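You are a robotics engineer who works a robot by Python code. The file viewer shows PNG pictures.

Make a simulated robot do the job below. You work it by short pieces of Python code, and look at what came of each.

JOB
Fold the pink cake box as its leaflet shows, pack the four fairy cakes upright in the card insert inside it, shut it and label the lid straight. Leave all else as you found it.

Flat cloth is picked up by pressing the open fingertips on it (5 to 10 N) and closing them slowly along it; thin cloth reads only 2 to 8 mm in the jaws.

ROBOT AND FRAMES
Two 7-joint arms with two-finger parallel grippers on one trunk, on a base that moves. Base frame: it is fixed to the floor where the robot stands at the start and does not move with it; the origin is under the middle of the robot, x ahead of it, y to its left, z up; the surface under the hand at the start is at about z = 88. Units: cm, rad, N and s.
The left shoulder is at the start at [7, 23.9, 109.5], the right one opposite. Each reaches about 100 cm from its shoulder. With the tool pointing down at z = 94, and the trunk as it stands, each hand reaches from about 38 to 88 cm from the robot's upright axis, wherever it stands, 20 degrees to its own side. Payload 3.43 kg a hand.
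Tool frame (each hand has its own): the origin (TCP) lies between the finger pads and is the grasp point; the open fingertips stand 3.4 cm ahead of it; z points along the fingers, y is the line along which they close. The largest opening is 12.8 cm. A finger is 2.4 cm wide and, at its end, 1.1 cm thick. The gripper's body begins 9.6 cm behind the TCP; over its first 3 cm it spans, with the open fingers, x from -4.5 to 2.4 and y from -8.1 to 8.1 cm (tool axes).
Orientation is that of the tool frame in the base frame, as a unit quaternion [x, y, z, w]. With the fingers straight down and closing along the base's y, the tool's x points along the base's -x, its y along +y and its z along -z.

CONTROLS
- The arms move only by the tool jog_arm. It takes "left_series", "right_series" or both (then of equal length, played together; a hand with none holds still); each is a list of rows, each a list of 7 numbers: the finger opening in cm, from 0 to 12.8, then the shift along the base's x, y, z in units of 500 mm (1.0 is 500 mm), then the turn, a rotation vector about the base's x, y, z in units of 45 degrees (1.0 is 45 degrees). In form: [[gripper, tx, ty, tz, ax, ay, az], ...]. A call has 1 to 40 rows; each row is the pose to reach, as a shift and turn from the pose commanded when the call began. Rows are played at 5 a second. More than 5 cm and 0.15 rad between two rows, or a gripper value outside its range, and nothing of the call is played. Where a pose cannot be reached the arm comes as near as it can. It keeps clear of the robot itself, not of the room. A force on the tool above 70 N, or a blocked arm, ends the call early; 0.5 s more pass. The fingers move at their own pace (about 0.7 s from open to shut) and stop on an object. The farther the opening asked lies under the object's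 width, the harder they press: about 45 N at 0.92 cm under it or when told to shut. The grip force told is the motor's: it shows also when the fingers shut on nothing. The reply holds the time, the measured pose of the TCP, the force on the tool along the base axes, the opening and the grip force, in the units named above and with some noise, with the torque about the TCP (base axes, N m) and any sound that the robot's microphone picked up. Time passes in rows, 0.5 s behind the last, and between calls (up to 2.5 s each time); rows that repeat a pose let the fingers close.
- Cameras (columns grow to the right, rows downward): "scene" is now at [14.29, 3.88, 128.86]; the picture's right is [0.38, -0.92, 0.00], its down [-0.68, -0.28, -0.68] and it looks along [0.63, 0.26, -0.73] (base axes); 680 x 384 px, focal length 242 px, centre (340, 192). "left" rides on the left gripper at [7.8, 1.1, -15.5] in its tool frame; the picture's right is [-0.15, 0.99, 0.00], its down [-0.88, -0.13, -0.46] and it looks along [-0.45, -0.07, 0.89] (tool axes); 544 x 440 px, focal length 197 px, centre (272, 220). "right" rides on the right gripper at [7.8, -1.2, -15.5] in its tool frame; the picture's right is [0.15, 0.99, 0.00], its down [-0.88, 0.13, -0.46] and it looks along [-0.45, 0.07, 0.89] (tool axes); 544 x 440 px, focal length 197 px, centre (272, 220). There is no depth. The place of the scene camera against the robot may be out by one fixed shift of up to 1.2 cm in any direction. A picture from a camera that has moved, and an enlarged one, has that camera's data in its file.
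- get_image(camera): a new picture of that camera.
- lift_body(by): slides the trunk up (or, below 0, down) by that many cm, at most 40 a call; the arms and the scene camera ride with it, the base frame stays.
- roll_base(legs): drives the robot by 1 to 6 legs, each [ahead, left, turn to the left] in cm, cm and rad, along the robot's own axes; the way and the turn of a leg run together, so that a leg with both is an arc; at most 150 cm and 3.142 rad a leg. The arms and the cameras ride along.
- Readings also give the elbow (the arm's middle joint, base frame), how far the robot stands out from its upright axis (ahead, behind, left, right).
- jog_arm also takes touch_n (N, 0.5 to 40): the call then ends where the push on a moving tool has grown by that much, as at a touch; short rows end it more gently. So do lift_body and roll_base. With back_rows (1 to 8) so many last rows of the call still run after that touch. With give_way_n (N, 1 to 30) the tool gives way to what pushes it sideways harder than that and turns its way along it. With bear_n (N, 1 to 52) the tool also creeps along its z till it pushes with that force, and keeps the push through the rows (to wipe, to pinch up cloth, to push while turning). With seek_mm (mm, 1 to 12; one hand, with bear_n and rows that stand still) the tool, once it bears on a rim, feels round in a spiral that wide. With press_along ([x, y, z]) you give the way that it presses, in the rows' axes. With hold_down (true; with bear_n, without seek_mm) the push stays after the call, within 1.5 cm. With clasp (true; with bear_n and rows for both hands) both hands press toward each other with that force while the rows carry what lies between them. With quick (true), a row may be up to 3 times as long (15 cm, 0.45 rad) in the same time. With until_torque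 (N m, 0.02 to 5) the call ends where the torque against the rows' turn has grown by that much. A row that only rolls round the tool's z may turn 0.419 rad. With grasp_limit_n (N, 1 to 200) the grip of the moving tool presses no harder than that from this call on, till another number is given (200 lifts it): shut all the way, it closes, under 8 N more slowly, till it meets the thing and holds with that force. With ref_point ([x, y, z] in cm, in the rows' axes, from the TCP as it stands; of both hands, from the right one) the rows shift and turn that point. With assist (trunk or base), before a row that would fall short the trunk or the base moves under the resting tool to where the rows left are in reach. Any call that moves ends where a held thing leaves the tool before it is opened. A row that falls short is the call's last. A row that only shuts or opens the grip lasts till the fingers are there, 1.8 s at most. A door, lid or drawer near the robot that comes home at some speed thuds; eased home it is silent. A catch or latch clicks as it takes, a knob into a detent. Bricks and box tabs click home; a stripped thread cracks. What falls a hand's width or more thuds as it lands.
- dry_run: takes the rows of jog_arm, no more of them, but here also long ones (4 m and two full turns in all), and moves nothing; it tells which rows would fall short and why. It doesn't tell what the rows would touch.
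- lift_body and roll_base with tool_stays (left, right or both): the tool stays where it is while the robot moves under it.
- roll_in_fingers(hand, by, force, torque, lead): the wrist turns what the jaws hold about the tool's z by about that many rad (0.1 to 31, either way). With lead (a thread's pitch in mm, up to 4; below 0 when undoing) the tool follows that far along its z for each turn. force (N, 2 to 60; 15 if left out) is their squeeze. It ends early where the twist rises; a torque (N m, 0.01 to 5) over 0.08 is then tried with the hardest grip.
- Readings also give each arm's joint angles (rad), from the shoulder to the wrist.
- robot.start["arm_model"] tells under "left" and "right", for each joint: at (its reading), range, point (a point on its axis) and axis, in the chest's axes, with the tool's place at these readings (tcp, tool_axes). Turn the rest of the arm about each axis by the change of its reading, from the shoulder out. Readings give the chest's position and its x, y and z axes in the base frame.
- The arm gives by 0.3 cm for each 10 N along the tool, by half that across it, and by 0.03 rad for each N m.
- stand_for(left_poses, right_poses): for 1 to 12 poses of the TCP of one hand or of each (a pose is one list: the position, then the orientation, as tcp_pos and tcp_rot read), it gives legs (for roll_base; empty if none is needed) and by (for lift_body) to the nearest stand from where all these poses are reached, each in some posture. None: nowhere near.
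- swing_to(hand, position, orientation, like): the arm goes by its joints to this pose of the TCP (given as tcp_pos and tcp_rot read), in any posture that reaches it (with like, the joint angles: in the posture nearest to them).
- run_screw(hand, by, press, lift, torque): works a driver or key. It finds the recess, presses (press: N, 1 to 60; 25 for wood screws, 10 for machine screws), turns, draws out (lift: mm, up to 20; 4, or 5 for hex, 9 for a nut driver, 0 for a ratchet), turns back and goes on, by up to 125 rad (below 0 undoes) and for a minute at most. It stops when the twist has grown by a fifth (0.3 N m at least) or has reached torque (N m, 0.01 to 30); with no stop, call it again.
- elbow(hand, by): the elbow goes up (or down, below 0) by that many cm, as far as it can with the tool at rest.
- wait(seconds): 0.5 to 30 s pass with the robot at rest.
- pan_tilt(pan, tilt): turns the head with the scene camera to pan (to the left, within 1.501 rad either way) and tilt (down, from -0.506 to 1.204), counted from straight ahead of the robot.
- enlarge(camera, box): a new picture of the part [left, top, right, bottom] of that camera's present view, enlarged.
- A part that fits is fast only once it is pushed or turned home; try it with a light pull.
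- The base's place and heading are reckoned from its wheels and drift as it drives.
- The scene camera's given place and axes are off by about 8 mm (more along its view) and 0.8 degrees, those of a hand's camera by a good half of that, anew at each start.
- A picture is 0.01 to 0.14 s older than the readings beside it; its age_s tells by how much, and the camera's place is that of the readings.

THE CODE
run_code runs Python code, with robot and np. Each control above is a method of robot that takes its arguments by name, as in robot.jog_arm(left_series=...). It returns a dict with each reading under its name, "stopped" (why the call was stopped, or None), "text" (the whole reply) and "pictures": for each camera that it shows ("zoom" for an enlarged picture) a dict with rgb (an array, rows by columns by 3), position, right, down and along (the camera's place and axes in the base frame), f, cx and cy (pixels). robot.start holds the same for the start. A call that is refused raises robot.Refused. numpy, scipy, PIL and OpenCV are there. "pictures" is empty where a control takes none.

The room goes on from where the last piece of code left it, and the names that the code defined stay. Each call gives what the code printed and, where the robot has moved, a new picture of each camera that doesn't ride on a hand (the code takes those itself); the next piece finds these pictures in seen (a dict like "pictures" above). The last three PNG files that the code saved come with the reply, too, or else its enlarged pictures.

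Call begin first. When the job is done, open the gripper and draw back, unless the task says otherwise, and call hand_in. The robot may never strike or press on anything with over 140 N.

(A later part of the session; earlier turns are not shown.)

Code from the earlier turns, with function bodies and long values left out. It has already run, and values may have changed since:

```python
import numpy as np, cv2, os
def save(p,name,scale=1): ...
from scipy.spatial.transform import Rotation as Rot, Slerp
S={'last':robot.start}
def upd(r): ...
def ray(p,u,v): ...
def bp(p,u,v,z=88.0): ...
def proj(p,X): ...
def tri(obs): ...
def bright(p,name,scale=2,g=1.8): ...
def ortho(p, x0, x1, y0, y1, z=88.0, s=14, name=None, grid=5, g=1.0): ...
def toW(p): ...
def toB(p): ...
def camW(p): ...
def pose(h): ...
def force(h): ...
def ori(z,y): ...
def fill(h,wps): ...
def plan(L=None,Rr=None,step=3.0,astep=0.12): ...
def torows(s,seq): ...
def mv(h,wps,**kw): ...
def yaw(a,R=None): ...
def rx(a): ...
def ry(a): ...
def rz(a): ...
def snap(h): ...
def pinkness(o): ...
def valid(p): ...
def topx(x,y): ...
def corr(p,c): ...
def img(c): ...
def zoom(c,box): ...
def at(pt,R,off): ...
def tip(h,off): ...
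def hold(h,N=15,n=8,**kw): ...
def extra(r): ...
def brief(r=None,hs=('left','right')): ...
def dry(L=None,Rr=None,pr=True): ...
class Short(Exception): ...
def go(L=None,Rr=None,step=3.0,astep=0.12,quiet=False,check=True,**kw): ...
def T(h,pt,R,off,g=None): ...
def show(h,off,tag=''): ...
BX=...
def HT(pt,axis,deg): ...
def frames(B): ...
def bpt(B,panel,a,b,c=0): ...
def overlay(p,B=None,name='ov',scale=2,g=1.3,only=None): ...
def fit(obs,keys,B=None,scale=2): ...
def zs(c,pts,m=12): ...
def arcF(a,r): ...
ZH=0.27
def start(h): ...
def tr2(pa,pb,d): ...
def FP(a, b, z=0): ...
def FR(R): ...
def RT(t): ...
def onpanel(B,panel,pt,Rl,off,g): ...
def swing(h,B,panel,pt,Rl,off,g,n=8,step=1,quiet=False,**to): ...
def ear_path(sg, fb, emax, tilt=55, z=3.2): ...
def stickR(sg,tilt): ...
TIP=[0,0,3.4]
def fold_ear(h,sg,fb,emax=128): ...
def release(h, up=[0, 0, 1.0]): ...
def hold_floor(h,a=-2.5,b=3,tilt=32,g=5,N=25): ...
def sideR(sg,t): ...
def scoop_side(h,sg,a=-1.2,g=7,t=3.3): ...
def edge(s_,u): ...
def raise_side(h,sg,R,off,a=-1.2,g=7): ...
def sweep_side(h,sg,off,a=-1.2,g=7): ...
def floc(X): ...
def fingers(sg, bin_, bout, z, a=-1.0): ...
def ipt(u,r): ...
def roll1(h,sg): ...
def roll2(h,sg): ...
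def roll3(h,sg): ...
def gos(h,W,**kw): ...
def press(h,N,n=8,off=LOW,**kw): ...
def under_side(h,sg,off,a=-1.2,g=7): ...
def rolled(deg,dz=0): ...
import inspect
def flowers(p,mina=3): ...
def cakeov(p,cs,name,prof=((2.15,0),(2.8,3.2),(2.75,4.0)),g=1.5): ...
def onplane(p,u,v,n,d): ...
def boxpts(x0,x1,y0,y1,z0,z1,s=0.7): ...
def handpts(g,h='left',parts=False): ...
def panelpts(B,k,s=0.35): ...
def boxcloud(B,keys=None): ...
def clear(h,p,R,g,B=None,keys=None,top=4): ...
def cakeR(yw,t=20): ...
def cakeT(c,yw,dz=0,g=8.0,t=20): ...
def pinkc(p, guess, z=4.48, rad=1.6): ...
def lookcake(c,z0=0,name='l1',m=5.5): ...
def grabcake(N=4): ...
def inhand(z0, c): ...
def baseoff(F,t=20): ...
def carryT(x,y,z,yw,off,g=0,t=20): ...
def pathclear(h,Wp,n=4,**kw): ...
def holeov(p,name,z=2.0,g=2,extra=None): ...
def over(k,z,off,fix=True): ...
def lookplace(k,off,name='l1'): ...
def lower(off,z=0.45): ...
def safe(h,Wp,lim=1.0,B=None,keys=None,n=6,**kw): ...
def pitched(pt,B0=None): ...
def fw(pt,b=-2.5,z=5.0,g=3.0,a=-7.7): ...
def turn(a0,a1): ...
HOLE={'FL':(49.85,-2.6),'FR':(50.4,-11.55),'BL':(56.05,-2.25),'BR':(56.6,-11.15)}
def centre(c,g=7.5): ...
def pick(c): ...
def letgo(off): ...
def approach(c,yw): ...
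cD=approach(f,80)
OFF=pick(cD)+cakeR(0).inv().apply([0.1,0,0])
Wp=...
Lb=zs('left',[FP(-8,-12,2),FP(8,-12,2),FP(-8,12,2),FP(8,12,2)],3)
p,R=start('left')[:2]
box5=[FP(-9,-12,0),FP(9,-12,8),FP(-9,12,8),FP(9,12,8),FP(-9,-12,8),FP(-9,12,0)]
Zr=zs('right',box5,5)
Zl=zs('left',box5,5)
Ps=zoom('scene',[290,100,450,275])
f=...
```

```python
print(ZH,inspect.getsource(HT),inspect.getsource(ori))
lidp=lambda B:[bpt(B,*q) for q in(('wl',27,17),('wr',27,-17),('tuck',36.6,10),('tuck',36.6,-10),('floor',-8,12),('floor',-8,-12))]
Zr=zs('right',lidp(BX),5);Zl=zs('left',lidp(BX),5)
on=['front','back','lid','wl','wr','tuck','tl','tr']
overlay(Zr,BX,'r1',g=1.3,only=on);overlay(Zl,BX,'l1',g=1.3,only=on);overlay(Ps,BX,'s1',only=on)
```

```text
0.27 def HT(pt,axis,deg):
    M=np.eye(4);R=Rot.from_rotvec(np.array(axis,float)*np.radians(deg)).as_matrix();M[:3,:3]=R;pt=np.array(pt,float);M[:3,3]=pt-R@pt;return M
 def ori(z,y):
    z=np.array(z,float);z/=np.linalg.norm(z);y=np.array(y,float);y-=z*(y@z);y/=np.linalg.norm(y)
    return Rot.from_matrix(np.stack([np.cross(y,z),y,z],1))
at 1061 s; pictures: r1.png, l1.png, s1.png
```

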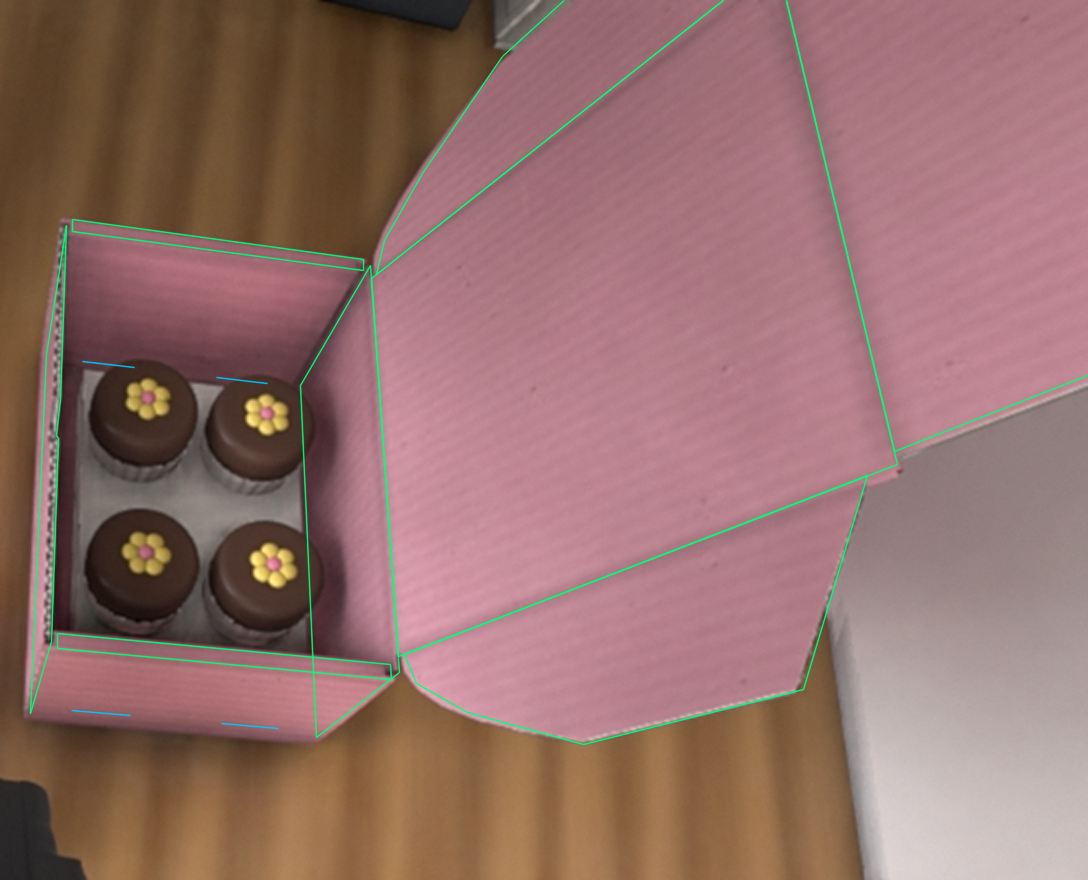

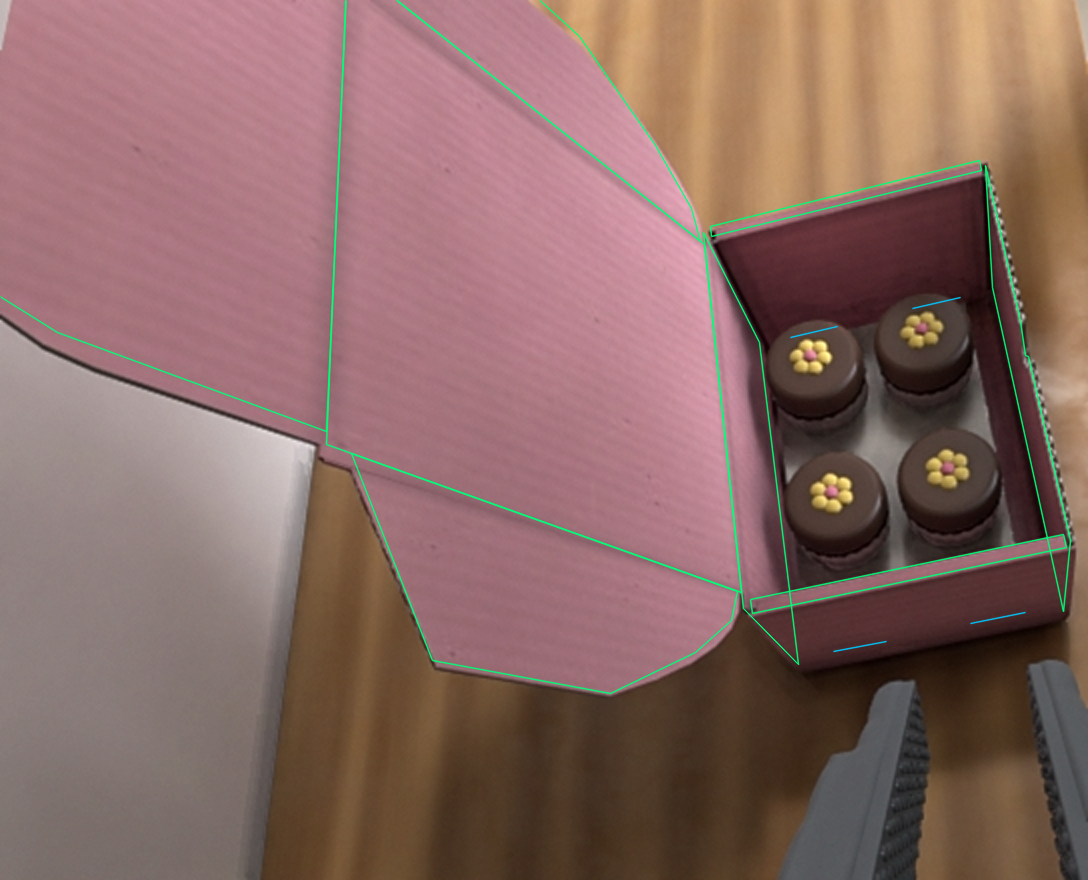

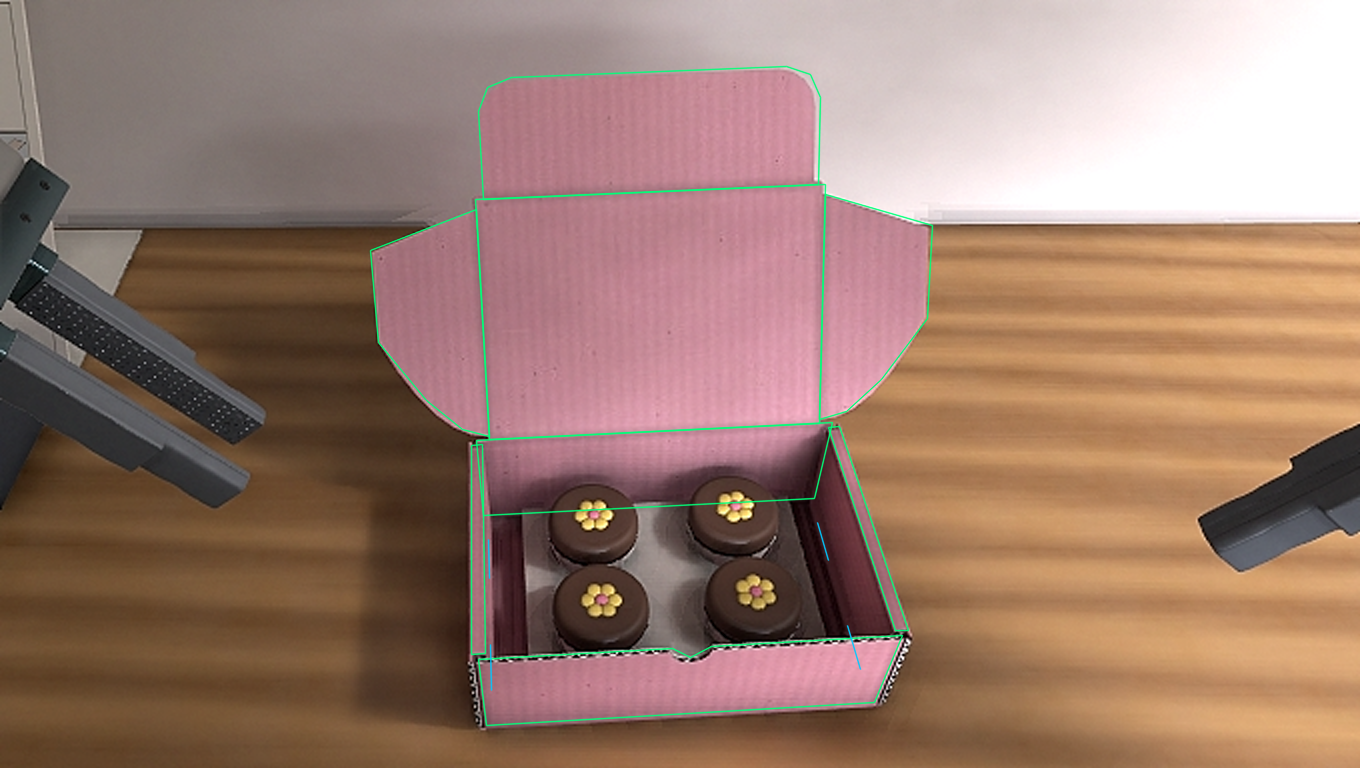

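```python
obs=[(Zr,('wr',27.1,-16.85,0),(800,688)),(Zr,('wr',21.5,-16.85,0),(583,741)),(Zr,('wl',21.5,16.85,0),(503,55)),(Zr,('lid',29.8,-10.6,0),(902,472)),
(Zl,('wl',27.1,16.85,0),(436,665)),(Zl,('wl',21.5,16.85,0),(610,693)),(Zl,('lid',29.8,10.6,0),(321,458)),
(Ps,('wl',27.1,16.85,0),(373,253)),(Ps,('wr',27.1,-16.85,0),(928,226)),(Ps,('lid',29.8,10.6,0),(474,198)),(Ps,('lid',29.8,-10.6,0),(822,181)),
(Zl,('front',-14.9,-11.25,0),(984,167)),(Ps,('front',-14.9,11.25,0),(478,657)),(Ps,('front',-14.9,-11.25,0),(900,635)),(Zr,('front',-14.9,11.25,0),(65,226))]
fit(obs,['x','y','yaw','lid','wl','wr'])
def lidof(th,B=None): return 180-(B or BX)['back']-th
def WR(sg,psi): c,s=np.cos(np.radians(psi)),np.sin(np.radians(psi));return ori([-c,-sg*s,0],[0,0,sg])
def wingT(sg,B,g=0,back=0,psi=27,s=9.8,d=3.4,c=-0.135):
    Rl=WR(sg,psi);return onpanel(B,'wl' if sg>0 else 'wr',np.array([14.95+s,sg*(10.45+d),c])-back*Rl.apply([0,0,1]),Rl,TIP,g)
def tuckT(B,g=0,back=0,tilt=15,e=3.6,b=-6.3):
    c,s=np.cos(np.radians(tilt)),np.sin(np.radians(tilt));Rl=ori([-s,c,0],[0,0,-1])
    return onpanel(B,'tuck',np.array([29.8+e,b,-0.135])-back*Rl.apply([0,0,1]),Rl,TIP,g)
def Bw(**k):
    B=dict(BX)
    if 'th' in k: B['lid']=lidof(k.pop('th'))
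    if 'w' in k: B['wl']=B['wr']=k.pop('w')
    B.update(k);return B
print('theta now',180-BX['back']-BX['lid'],'tuck grip x axis',tuckT(BX)[1].apply([1,0,0]),'wing grip x',wingT(1,BX)[1].apply([1,0,0]))
seq1=[BX,Bw(th=90),Bw(th=55),Bw(th=90),Bw(th=90,tuck=45),Bw(th=90,tuck=90)]
dry([wingT(1,BX,3,5)]+[wingT(1,B) for B in seq1],[tuckT(BX,3,6)]+[tuckT(B) for B in seq1])
seq2=[Bw(th=90),Bw(th=80,w=45),Bw(th=72,w=96),Bw(th=55,w=93),Bw(th=45,w=92),Bw(th=36,w=92)]
dry([wingT(1,B) for B in seq2],[wingT(-1,B) for B in seq2])
for B in seq1[:3]+seq1[-1:]: print(clear('left',*wingT(1,B),B=B,keys=['tuck','lid','sl','back'],top=3),clear('right',*tuckT(B),B=B,keys=['wr','lid','sr','front'],top=3))
for B in seq2:
    B=dict(B,tuck=54);print(np.round(wingT(1,B)[0],1),clear('left',*wingT(1,B),B=B,keys=['tuck','lid','sl','il','front'],top=4))
```

```text
{'x': 52.71, 'y': -6.67, 'yaw': 3.61, 'lid': -30.84, 'wl': 1.56, 'wr': 7.43} res [ 4. -1. -0. -1. -2. -0. -2.  1. -5. -2.  1.  1.  1. -0. -3. -3.  2. -1.
 -2.  1.  2.  2.  1. -2. -1.  2.  2.  0.  1. -1.]
theta now 122.34185288267476 tuck grip x axis [0.49939652 0.29088086 0.81608299] wing grip x [ 0.31898957 -0.87230159  0.37058817]
every row is in reach
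left hand would fall short: row 6 (row 6: joint 6, 7 at its end (1 is at the shoulder); short by 2.1 cm and 0.157 rad; another posture of the arm reaches the last pose; with assist the robot looks for a place from which the rows are in reach)
right hand would fall short: row 4, 5, 6 (row 4: joint 4 at its end (1 is at the shoulder); short by 3.7 cm and 0.297 rad; another posture of the arm reaches the last pose; with assist the robot looks for a place from which the rows are in reach)
[(2.3, 'f+', 'lid'), (2.3, 'f-', 'lid'), (4.5, 'f+', 'tuck')] [(2.4, 'f+', 'lid'), (2.4, 'f-', 'lid'), (3.9, 'f+', 'wr')]
[(2.3, 'f+', 'lid'), (2.3, 'f-', 'lid'), (4.5, 'f+', 'tuck')] [(2.4, 'f+', 'lid'), (2.4, 'f-', 'lid'), (3.9, 'f+', 'wr')]
[(2.3, 'f+', 'lid'), (2.3, 'f-', 'lid'), (4.5, 'f+', 'tuck')] [(2.4, 'f+', 'lid'), (2.4, 'f-', 'lid'), (3.9, 'f+', 'wr')]
[(2.3, 'f+', 'lid'), (2.3, 'f-', 'lid'), (4.5, 'f+', 'tuck')] [(2.4, 'f+', 'lid'), (2.4, 'f-', 'lid'), (3.4, 'f+', 'wr')]
[59.6  9.2 20.4] [(2.3, 'f+', 'lid'), (2.3, 'f-', 'lid'), (4.5, 'f+', 'tuck'), (4.5, 'f-', 'tuck')]
[54.1  7.5 19.6] [(2.3, 'f+', 'lid'), (2.3, 'f-', 'lid'), (3.6, 'f+', 'tuck'), (4.2, 'f-', 'tuck')]
[51.3  3.3 18.2] [(0.9, 'f+', 'tuck'), (1.4, 'f-', 'tuck'), (2.2, 'f+', 'lid'), (2.3, 'f-', 'lid')]
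[48.5  3.4 15.2] [(1.0, 'f+', 'tuck'), (1.5, 'f-', 'tuck'), (2.3, 'f+', 'lid'), (2.3, 'f-', 'lid')]
[47.3  3.4 13.1] [(1.1, 'f+', 'tuck'), (1.6, 'f-', 'tuck'), (2.3, 'f+', 'lid'), (2.3, 'f-', 'lid')]
[46.6  3.4 11.1] [(1.1, 'f+', 'tuck'), (1.6, 'f-', 'tuck'), (1.8, 'f-', 'il'), (1.8, 'f-', 'sl')]
at 1061 s; pictures: scene
```

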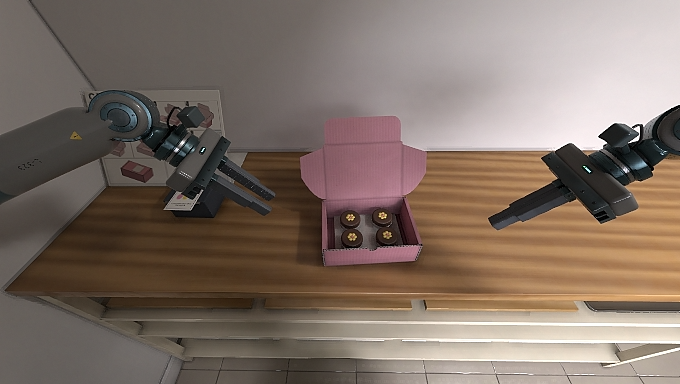

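```python
def mid(h,w,p,t=0.5,g=3): return (np.array(p,float),Slerp([0,1],Rot.concatenate([start(h)[1],w[1]]))(t),g)
wl=wingT(1,BX,3,5.5);wr=tuckT(BX,3,6.5)
safe('left',[mid('left',wl,[58,20,26],0.4),wl],lim=1.5,step=2.5)
safe('right',[mid('right',wr,[56,-30,26],0.5),wr],lim=1.5,step=2.5)
overlay(img('left'),BX,'l1',g=1.3,only=['wl','lid','tuck']);overlay(img('right'),BX,'r1',g=1.3,only=['wr','lid','tuck'])
```

```text
clear [(9.1, 'f-', 'wl'), (2.8, 'f-', 'wl')]
left p [68.81 12.54 22.59] y [-0.84 -0.08  0.54] z [-0.44 -0.48 -0.76] F [ 0.3 -0.1  0.5] M [-0.01  0.03 -0.02] op 2.99 gf 0.0 j [1.5, 0.3, -1.3, 0.8, -1.1, 1.9, -0.8]
clear [(10.4, 'f+', 'wr'), (3.5, 'f+', 'wr')]
right p [ 73.01 -21.22  25.17] y [ 0.85  0.06 -0.53] z [-0.2   0.96 -0.21] F [-0.9  0.  -0.2] M [-0.01  0.    0.01] op 2.99 gf 0.1 j [1.3, 0.5, -1.1, 0.6, -0.6, 1.7, -1.0]
at 1068 s; pictures: scene, l1.png, r1.png
```

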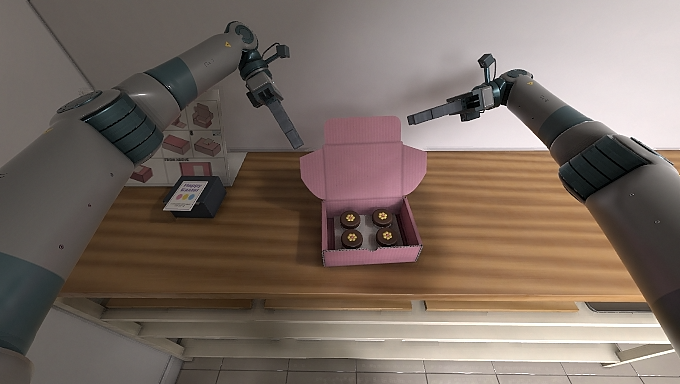

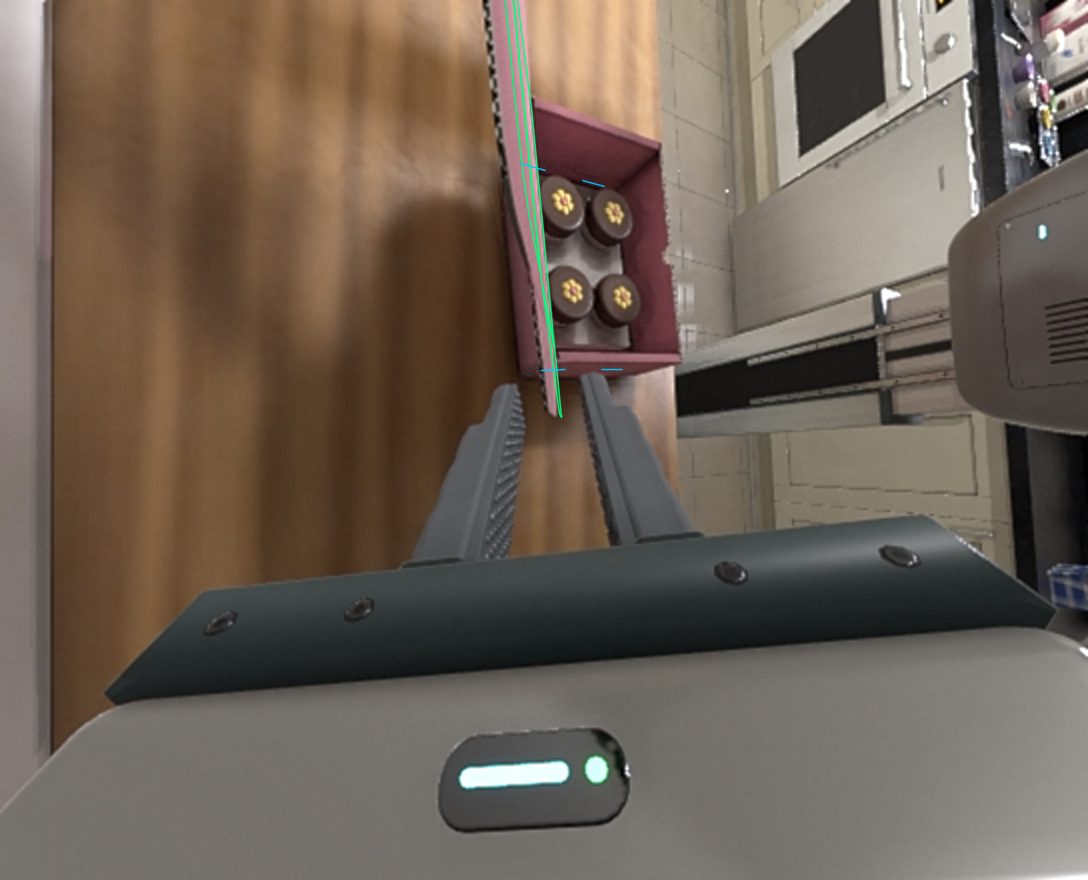

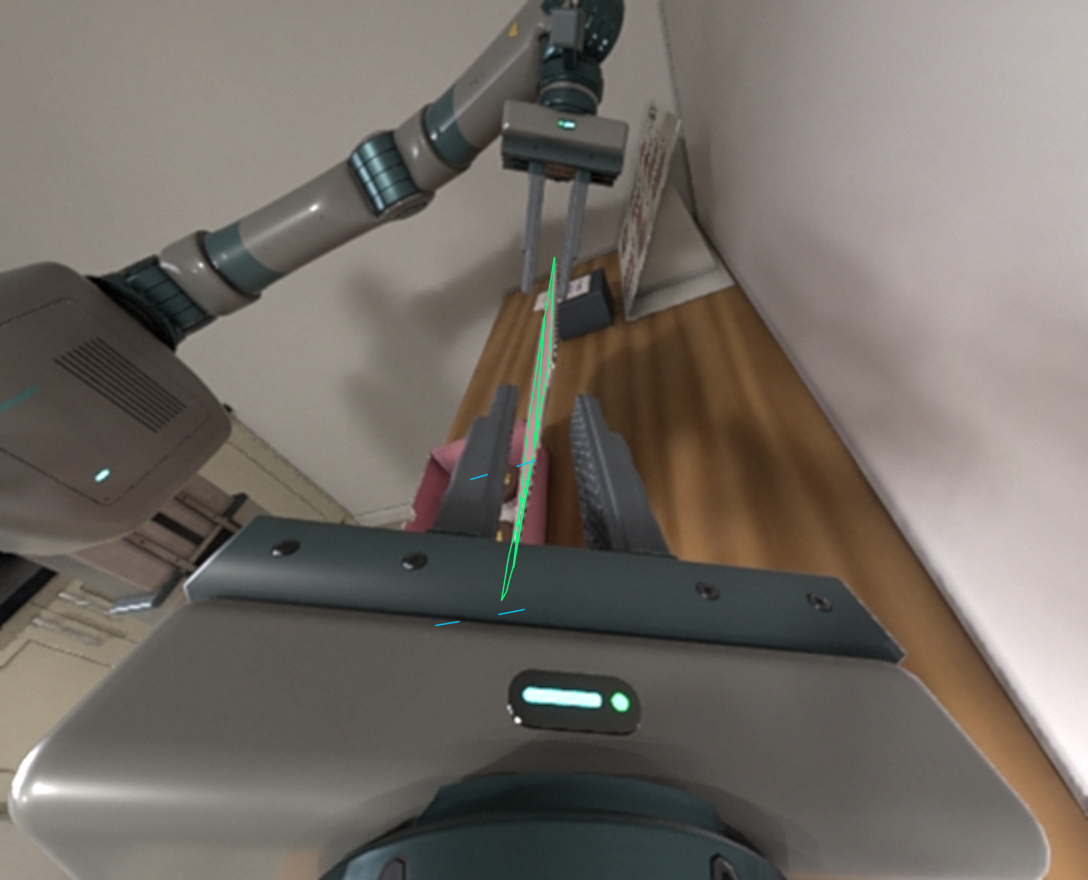

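```python
go(L=[wingT(1,BX,3)],Rr=[tuckT(BX,3)],step=0.8,touch_n=3)
go(L=[wingT(1,BX,1.0)]*2,Rr=[tuckT(BX,1.0)]*2,quiet=True)
go(L=[wingT(1,BX,0)]*5,Rr=[tuckT(BX,0)]*5,grasp_limit_n=22)
def both(fl,fr,n=None,step=0.9,**to):
    B1=Bw(**to);ks=[k for k in B1 if B1[k]!=BX[k]]
    n=n or max(2,int(max(abs(B1[k]-BX[k]) for k in ks)/3)+1)
    Bs=[dict(BX,**{k:BX[k]+(B1[k]-BX[k])*t for k in ks}) for t in np.linspace(0,1,n+1)[1:]]
    go(L=[fl(B) for B in Bs] if fl else None,Rr=[fr(B) for B in Bs] if fr else None,step=step)
    BX.update(B1)
    m=max(np.linalg.norm(force(h)) for h in('left','right'))
    if m>14: raise RuntimeError('force %.1f'%m)
FL=lambda B:wingT(1,B);FT=lambda B:tuckT(B)
both(FL,FT,th=108);both(FL,FT,th=90)
SB=[270,70,470,280]
Ps=zoom('scene',SB);overlay(Ps,BX,'s1',only=on)
```

```text
left p [66.41  9.87 18.52] y [-0.84 -0.08  0.53] z [-0.44 -0.48 -0.76] F [-0.4  0.2  0.7] M [-0.02 -0.01 -0.02] op 2.99 gf 0.0 j [1.4, 0.4, -1.3, 1.0, -1.1, 1.8, -0.7]
right p [ 71.46 -15.17  23.92] y [ 0.85  0.06 -0.53] z [-0.2   0.96 -0.21] F [ 0.  -0.4 -0.4] M [ 0.02  0.05 -0.03] op 2.99 gf 0.0 j [1.3, 0.5, -1.1, 0.8, -0.6, 1.5, -0.9]
left p [66.41  9.83 18.48] y [-0.84 -0.08  0.54] z [-0.44 -0.48 -0.76] F [-0.   0.7 -0.4] M [ 0.01  0.1  -0.02] op 0.2 gf 23.5 j [1.4, 0.4, -1.3, 1.0, -1.1, 1.8, -0.7]
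right p [ 71.51 -15.13  23.93] y [ 0.84  0.06 -0.54] z [-0.2   0.95 -0.22] F [-0.4  0.5  1.9] M [-0.03  0.05 -0.01] op 0.19 gf 23.7 j [1.3, 0.5, -1.1, 0.8, -0.6, 1.6, -0.9]
left p [63.53  9.58 19.82] y [-0.95 -0.09  0.31] z [-0.24 -0.46 -0.85] F [-1.9  1.9 -1.3] M [ 0.03  0.13 -0.07] op 0.2 gf 23.3 j [1.4, 0.5, -1.3, 1.4, -1.2, 1.5, -0.5]
right p [ 67.27 -15.48  25.93] y [ 0.95  0.06 -0.31] z [-0.14  0.96 -0.25] F [ 0.9 -1.7  2.2] M [-0.03  0.04 -0.05] op 0.19 gf 23.1 j [1.2, 0.7, -1.0, 1.2, -0.7, 1.3, -1.0]
left p [59.59  9.37 20.5 ] y [-1.   -0.09  0.  ] z [ 0.04 -0.44 -0.9 ] F [-0.1  2.6 -0.7] M [0.08 0.11 0.02] op 0.2 gf 23.5 j [1.4, 0.7, -1.3, 1.8, -1.5, 1.3, -0.4]
right p [ 61.27 -15.83  26.89] y [1.   0.06 0.  ] z [-0.06  0.96 -0.26] F [ 0.1 -1.2 -0.9] M [-0.23  0.01  0.01] op 0.19 gf 23.6 j [1.1, 0.8, -1.0, 1.6, -0.7, 1.1, -1.2]
at 1079 s; pictures: scene, s1.png
```

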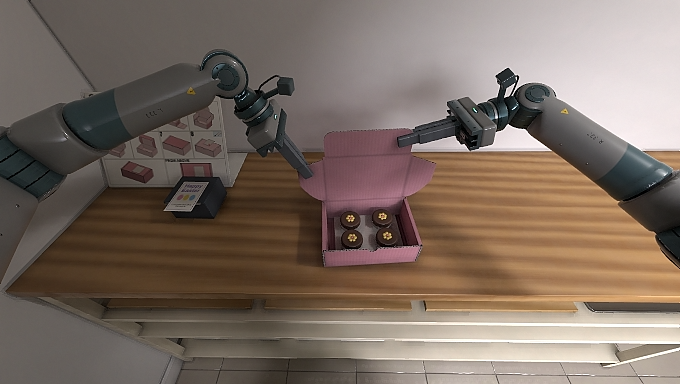

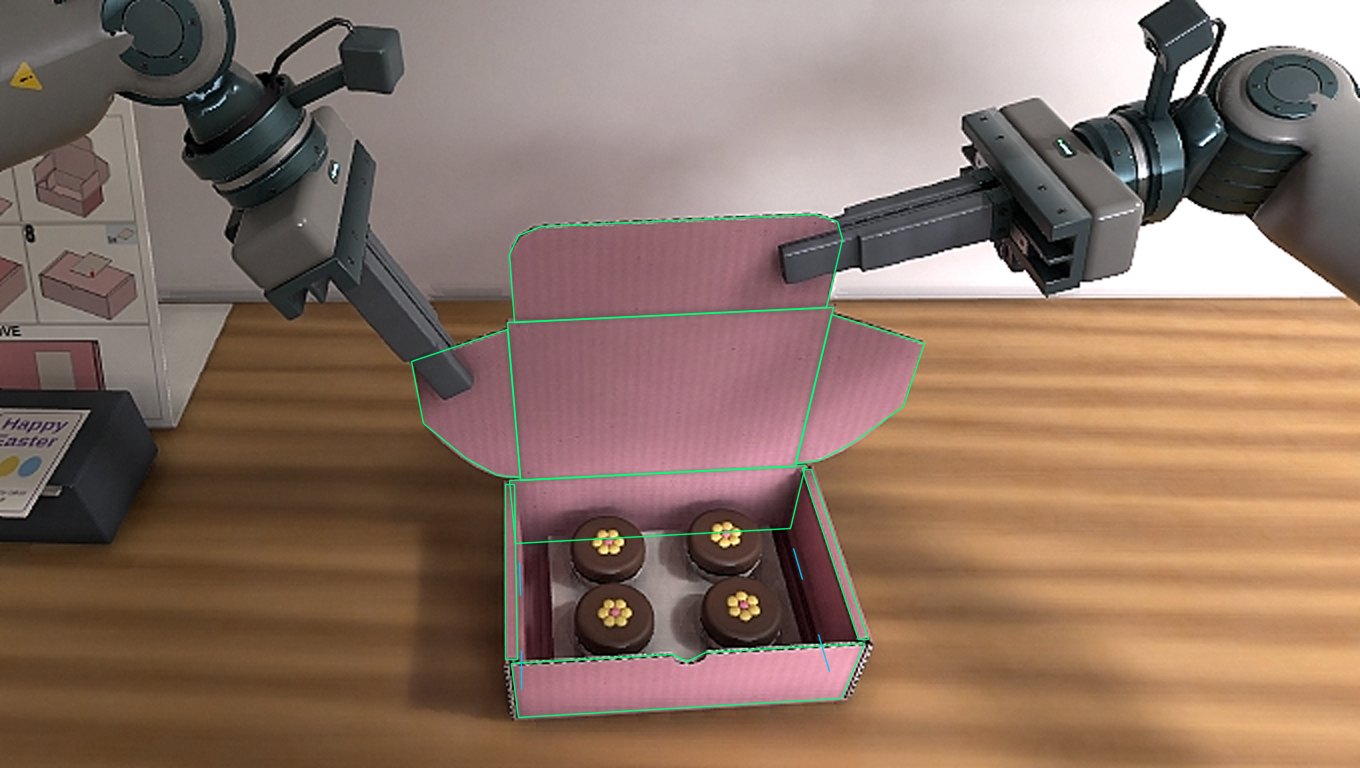

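```python
both(FL,FT,th=70);both(FL,FT,th=53)
overlay(zoom('scene',SB),BX,'s0',only=on)
both(FL,FT,th=87)
both(FL,FT,tuck=30);both(FL,FT,tuck=60)
overlay(zoom('scene',SB),BX,'s1',only=on)
```

```text
left p [55.16  9.17 19.68] y [-0.94 -0.09 -0.34] z [ 0.35 -0.43 -0.84] F [ 0.2  1.  -1.5] M [-0.01  0.16 -0.04] op 0.2 gf 23.4 j [1.4, 0.8, -1.3, 2.2, -1.9, 1.2, -0.1]
right p [ 54.79 -16.23  25.83] y [0.94 0.06 0.34] z [ 0.03  0.97 -0.24] F [ 0.8 -1.   1.1] M [ 0.02 -0.06 -0.1 ] op 0.19 gf 23.7 j [0.9, 1.0, -0.8, 1.9, -0.8, 0.9, -1.4]
left p [51.93  8.79 17.9 ] y [-0.8  -0.08 -0.6 ] z [ 0.57 -0.41 -0.71] F [ 1.   0.6 -2.3] M [ 0.1   0.22 -0.06] op 0.2 gf 23.6 j [1.3, 0.8, -1.4, 2.4, -2.4, 1.3, 0.0]
right p [ 49.73 -16.56  23.26] y [0.8  0.05 0.6 ] z [ 0.09  0.97 -0.2 ] F [ 0.3 -0.6  1.8] M [ 0.03 -0.04  0.01] op 0.19 gf 23.8 j [0.7, 1.1, -0.8, 2.0, -0.8, 0.8, -1.8]
left p [58.92  9.22 20.5 ] y [-0.99 -0.09 -0.05] z [ 0.09 -0.45 -0.89] F [0.2 2.5 0.4] M [ 0.01  0.02 -0.02] op 0.2 gf 22.8 j [1.5, 0.7, -1.3, 1.9, -1.5, 1.3, -0.3]
right p [ 60.32 -15.89  26.82] y [1.   0.07 0.06] z [-0.05  0.96 -0.26] F [ 0.  -0.8  1.8] M [-0.06  0.04 -0.03] op 0.19 gf 24.0 j [1.1, 0.9, -0.9, 1.6, -0.7, 1.1, -1.2]
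left p [58.9   9.19 20.49] y [-0.99 -0.09 -0.06] z [ 0.09 -0.45 -0.89] F [-1.1  1.7 -1.5] M [-0.08 -0.18 -0.02] op 0.2 gf 23.6 j [1.5, 0.7, -1.3, 1.9, -1.5, 1.3, -0.3]
right p [ 58.07 -16.04  26.26] y [0.84 0.06 0.54] z [ 0.08  0.97 -0.22] F [-0.7 -1.3 -0.2] M [-0.    0.33  0.01] op 0.19 gf 23.6 j [0.9, 0.9, -0.8, 1.8, -0.8, 0.9, -1.6]
left p [58.92  9.17 20.49] y [-0.99 -0.09 -0.06] z [ 0.09 -0.45 -0.89] F [ 0.3  1.4 -0.6] M [-0.09 -0.28  0.02] op 0.2 gf 23.2 j [1.5, 0.7, -1.3, 1.9, -1.5, 1.3, -0.3]
right p [ 56.42 -16.1   24.63] y [0.46 0.03 0.89] z [ 0.17  0.98 -0.12] F [ 0.4 -0.7 -2.1] M [0.04 0.32 0.03] op 0.19 gf 25.0 j [0.7, 0.9, -0.6, 1.9, -0.9, 0.8, -2.2]
at 1096 s; pictures: scene, s0.png, s1.png
```

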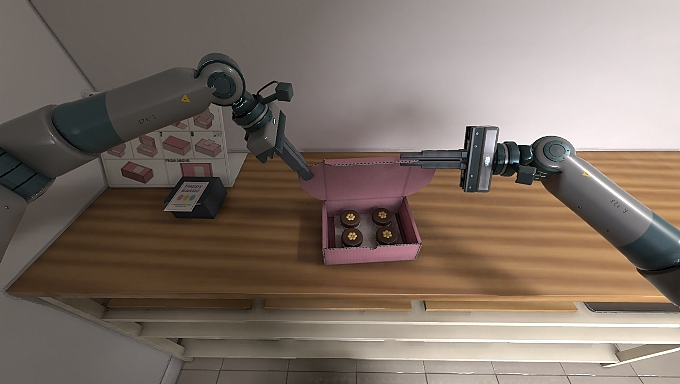

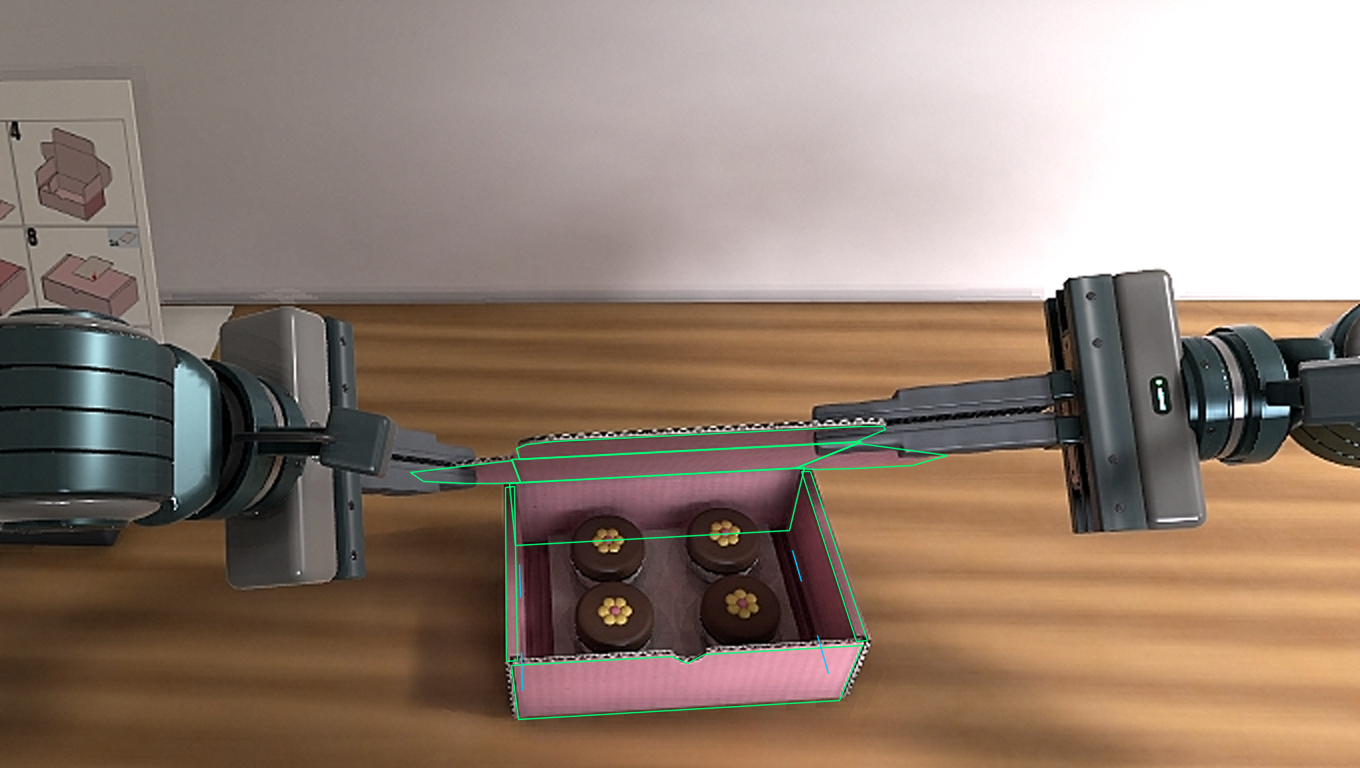

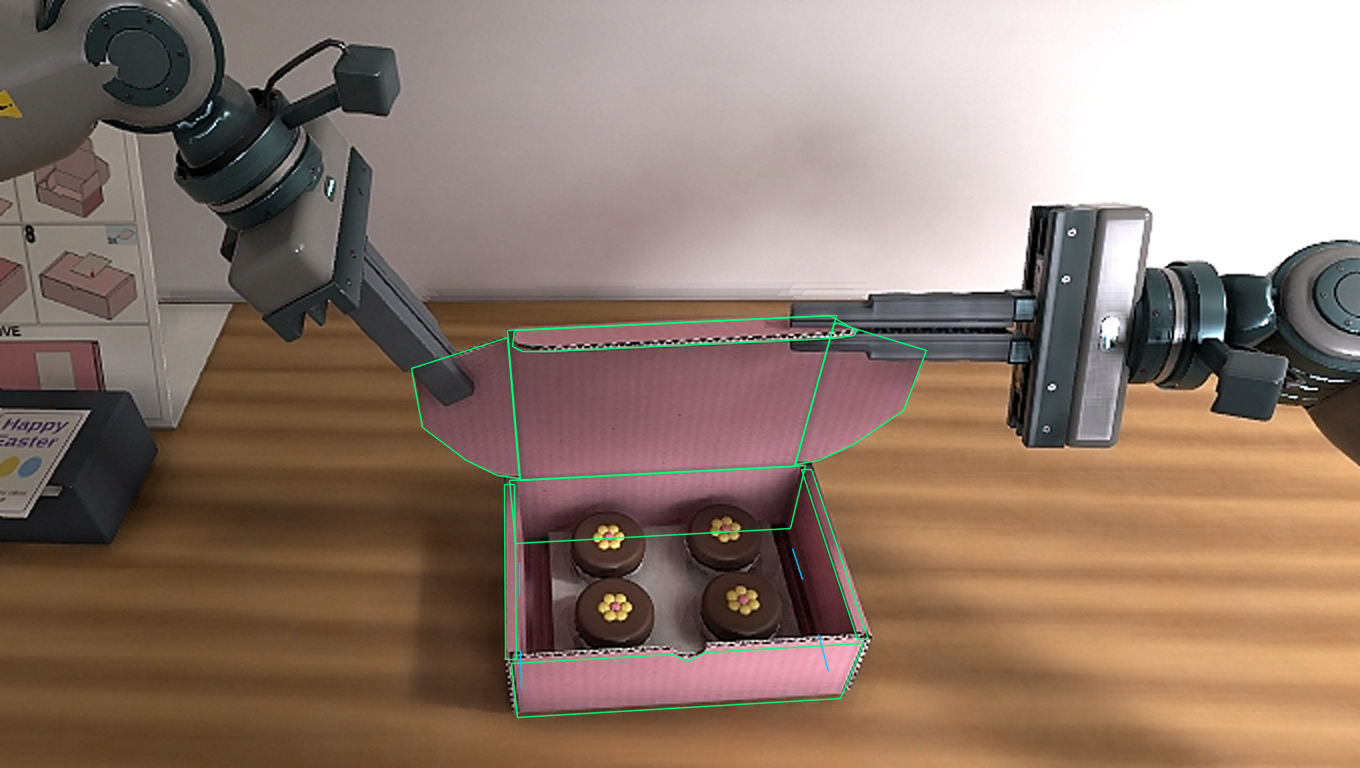

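```python
both(FL,FT,tuck=75,z=-0.25)
both(FL,FT,tuck=91)
overlay(zoom('scene',SB),dict(BX,z=0),'s0',only=on)
both(FL,FT,tuck=55,z=-0.15)
r=upd(robot.wait(seconds=1));brief(r)
overlay(zoom('scene',SB),dict(BX,z=0),'s1',only=on)
```

```text
left p [58.97  9.2  20.47] y [-0.99 -0.09 -0.06] z [ 0.09 -0.45 -0.89] F [-1.1 -1.1  3.5] M [ 0.01 -0.21  0.  ] op 0.2 gf 23.3 j [1.5, 0.7, -1.3, 1.9, -1.5, 1.3, -0.3]
right p [ 55.95 -16.08  23.38] y [0.2  0.01 0.98] z [ 0.19  0.98 -0.05] F [-0.1  0.2  2.5] M [0.01 0.1  0.  ] op 0.19 gf 24.4 j [0.6, 0.9, -0.5, 1.9, -0.9, 0.8, -2.5]
left p [58.96  9.2  20.47] y [-0.99 -0.09 -0.06] z [ 0.09 -0.45 -0.89] F [-1.3 -0.9  3.7] M [-0.08 -0.24 -0.07] op 0.2 gf 23.6 j [1.5, 0.7, -1.3, 1.9, -1.5, 1.3, -0.4]
right p [ 55.98 -16.13  22.05] y [-0.07 -0.    1.  ] z [0.2  0.98 0.02] F [-0.  -1.   3.9] M [ 0.11  0.07 -0.01] op 0.19 gf 23.6 j [0.5, 0.8, -0.4, 1.9, -0.9, 0.9, -2.8]
left p [58.94  9.22 20.47] y [-0.99 -0.1  -0.06] z [ 0.1  -0.44 -0.89] F [ 2.  -0.9  2.3] M [-0.02 -0.2   0.05] op 0.2 gf 22.9 j [1.5, 0.7, -1.3, 1.9, -1.5, 1.3, -0.3]
right p [ 56.66 -16.03  24.78] y [0.53 0.03 0.85] z [ 0.16  0.98 -0.14] F [-0.1  0.2 -0.8] M [-0.04 -0.01 -0.04] op 0.19 gf 24.0 j [0.7, 0.9, -0.7, 1.9, -0.9, 0.8, -2.1]
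left p [58.93  9.24 20.47] y [-0.99 -0.1  -0.06] z [ 0.1  -0.44 -0.89] F [ 2.2 -0.8  2.3] M [-0.03 -0.24  0.07] op 0.2 gf 23.4 j [1.5, 0.7, -1.3, 1.9, -1.5, 1.3, -0.3]
right p [ 56.66 -16.02  24.79] y [0.53 0.03 0.85] z [ 0.16  0.98 -0.14] F [ 0.4 -0.7 -1.1] M [-0.05 -0.02  0.01] op 0.19 gf 23.6 j [0.7, 0.9, -0.7, 1.9, -0.9, 0.8, -2.1]
at 1103 s; pictures: scene, s0.png, s1.png
```

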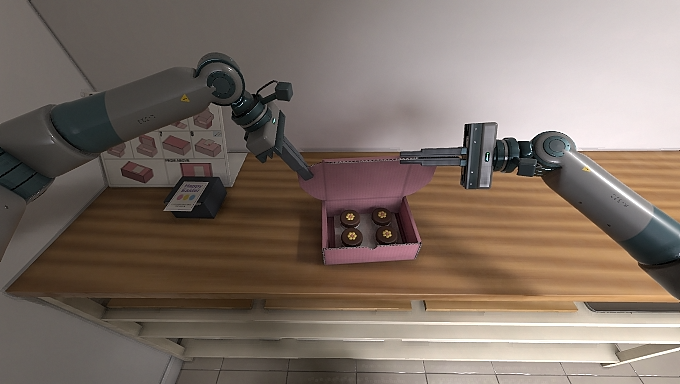

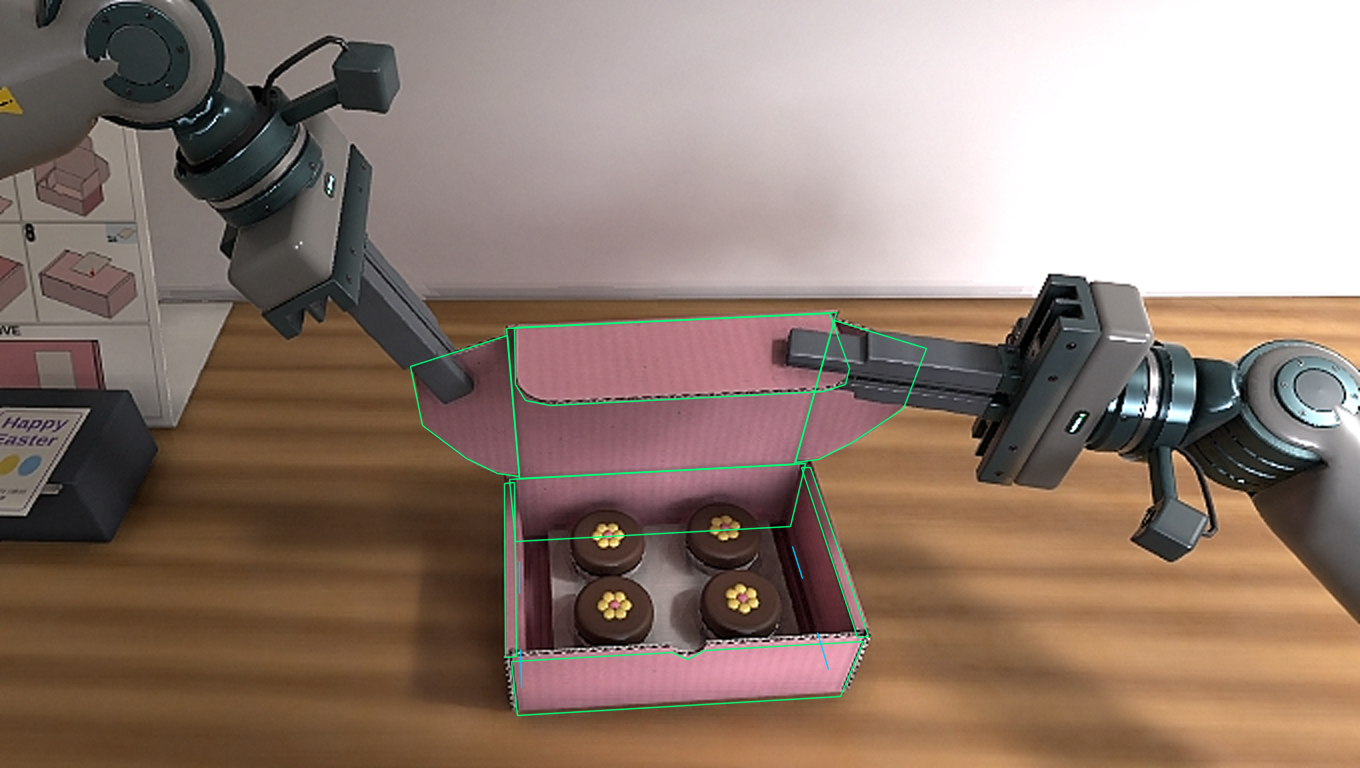

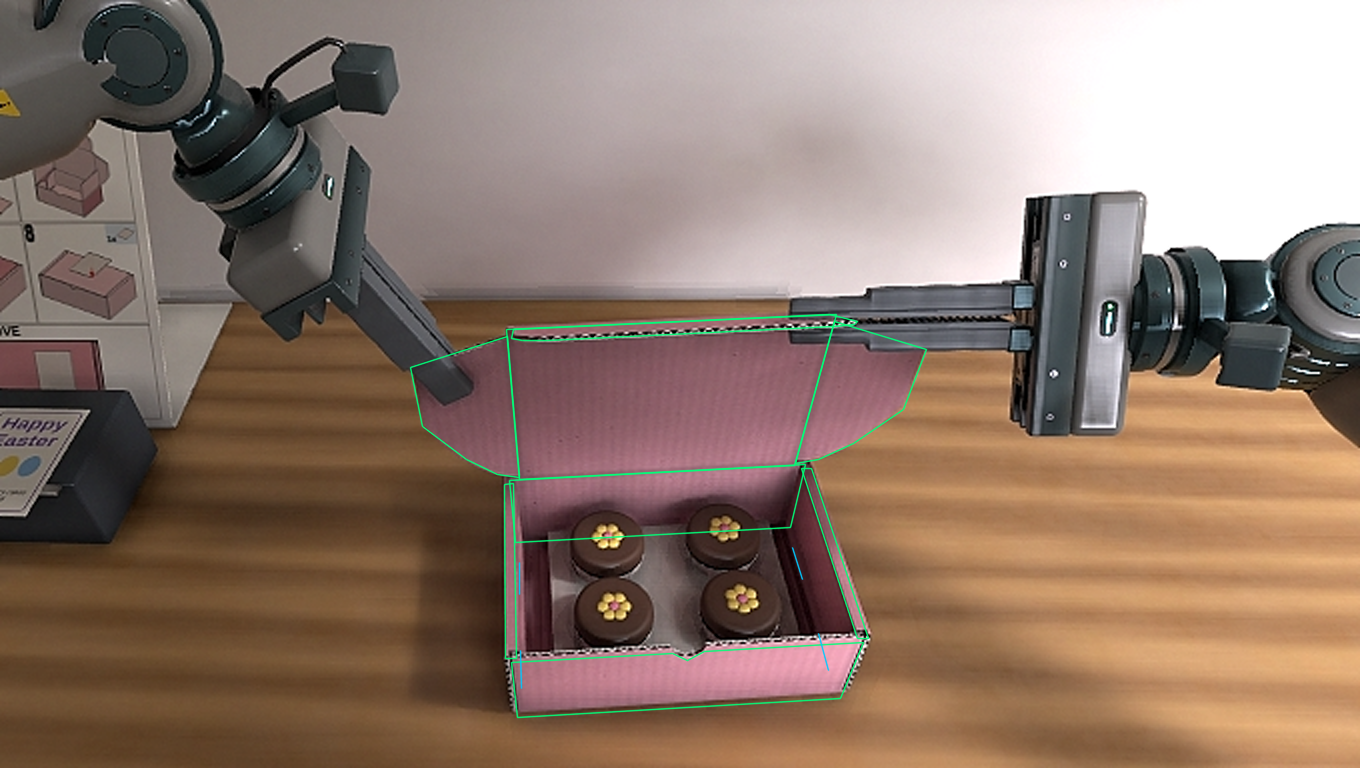

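```python
go(Rr=[tuckT(BX,1.2),tuckT(BX,2.2),tuckT(BX,3),tuckT(BX,3)],quiet=True)
go(L=[wingT(1,BX,1.2),wingT(1,BX,2.2),wingT(1,BX,3),wingT(1,BX,3)],quiet=True)
overlay(img('right'),dict(BX,z=0),'r0',g=1.3,only=['wr','lid','tuck'])
go(L=[wingT(1,BX,3,6)],Rr=[tuckT(BX,3,8)],step=1)
BX['z']=0
Ps=zoom('scene',SB);overlay(Ps,BX,'s1',only=on)
Pl=img('left');overlay(Pl,BX,'l1',g=1.3,only=['wl','lid','tuck','front']);Pr=img('right');overlay(Pr,BX,'r1',g=1.3,only=['wr','lid','tuck','front'])
```

```text
left p [58.31 12.01 25.72] y [-0.99 -0.1  -0.06] z [ 0.1  -0.44 -0.89] F [-0.1  0.4  0.9] M [-0.02  0.03  0.  ] op 2.99 gf 0.1 j [1.5, 0.8, -1.3, 1.9, -1.4, 1.4, -0.4]
right p [ 55.44 -23.89  25.69] y [0.53 0.03 0.85] z [ 0.16  0.98 -0.13] F [-0.1 -0.2  0.6] M [0.   0.   0.01] op 3.0 gf 0.1 j [0.6, 1.0, -0.5, 1.8, -0.7, 1.0, -2.2]
at 1108 s; pictures: scene, s1.png, l1.png, r1.png
```

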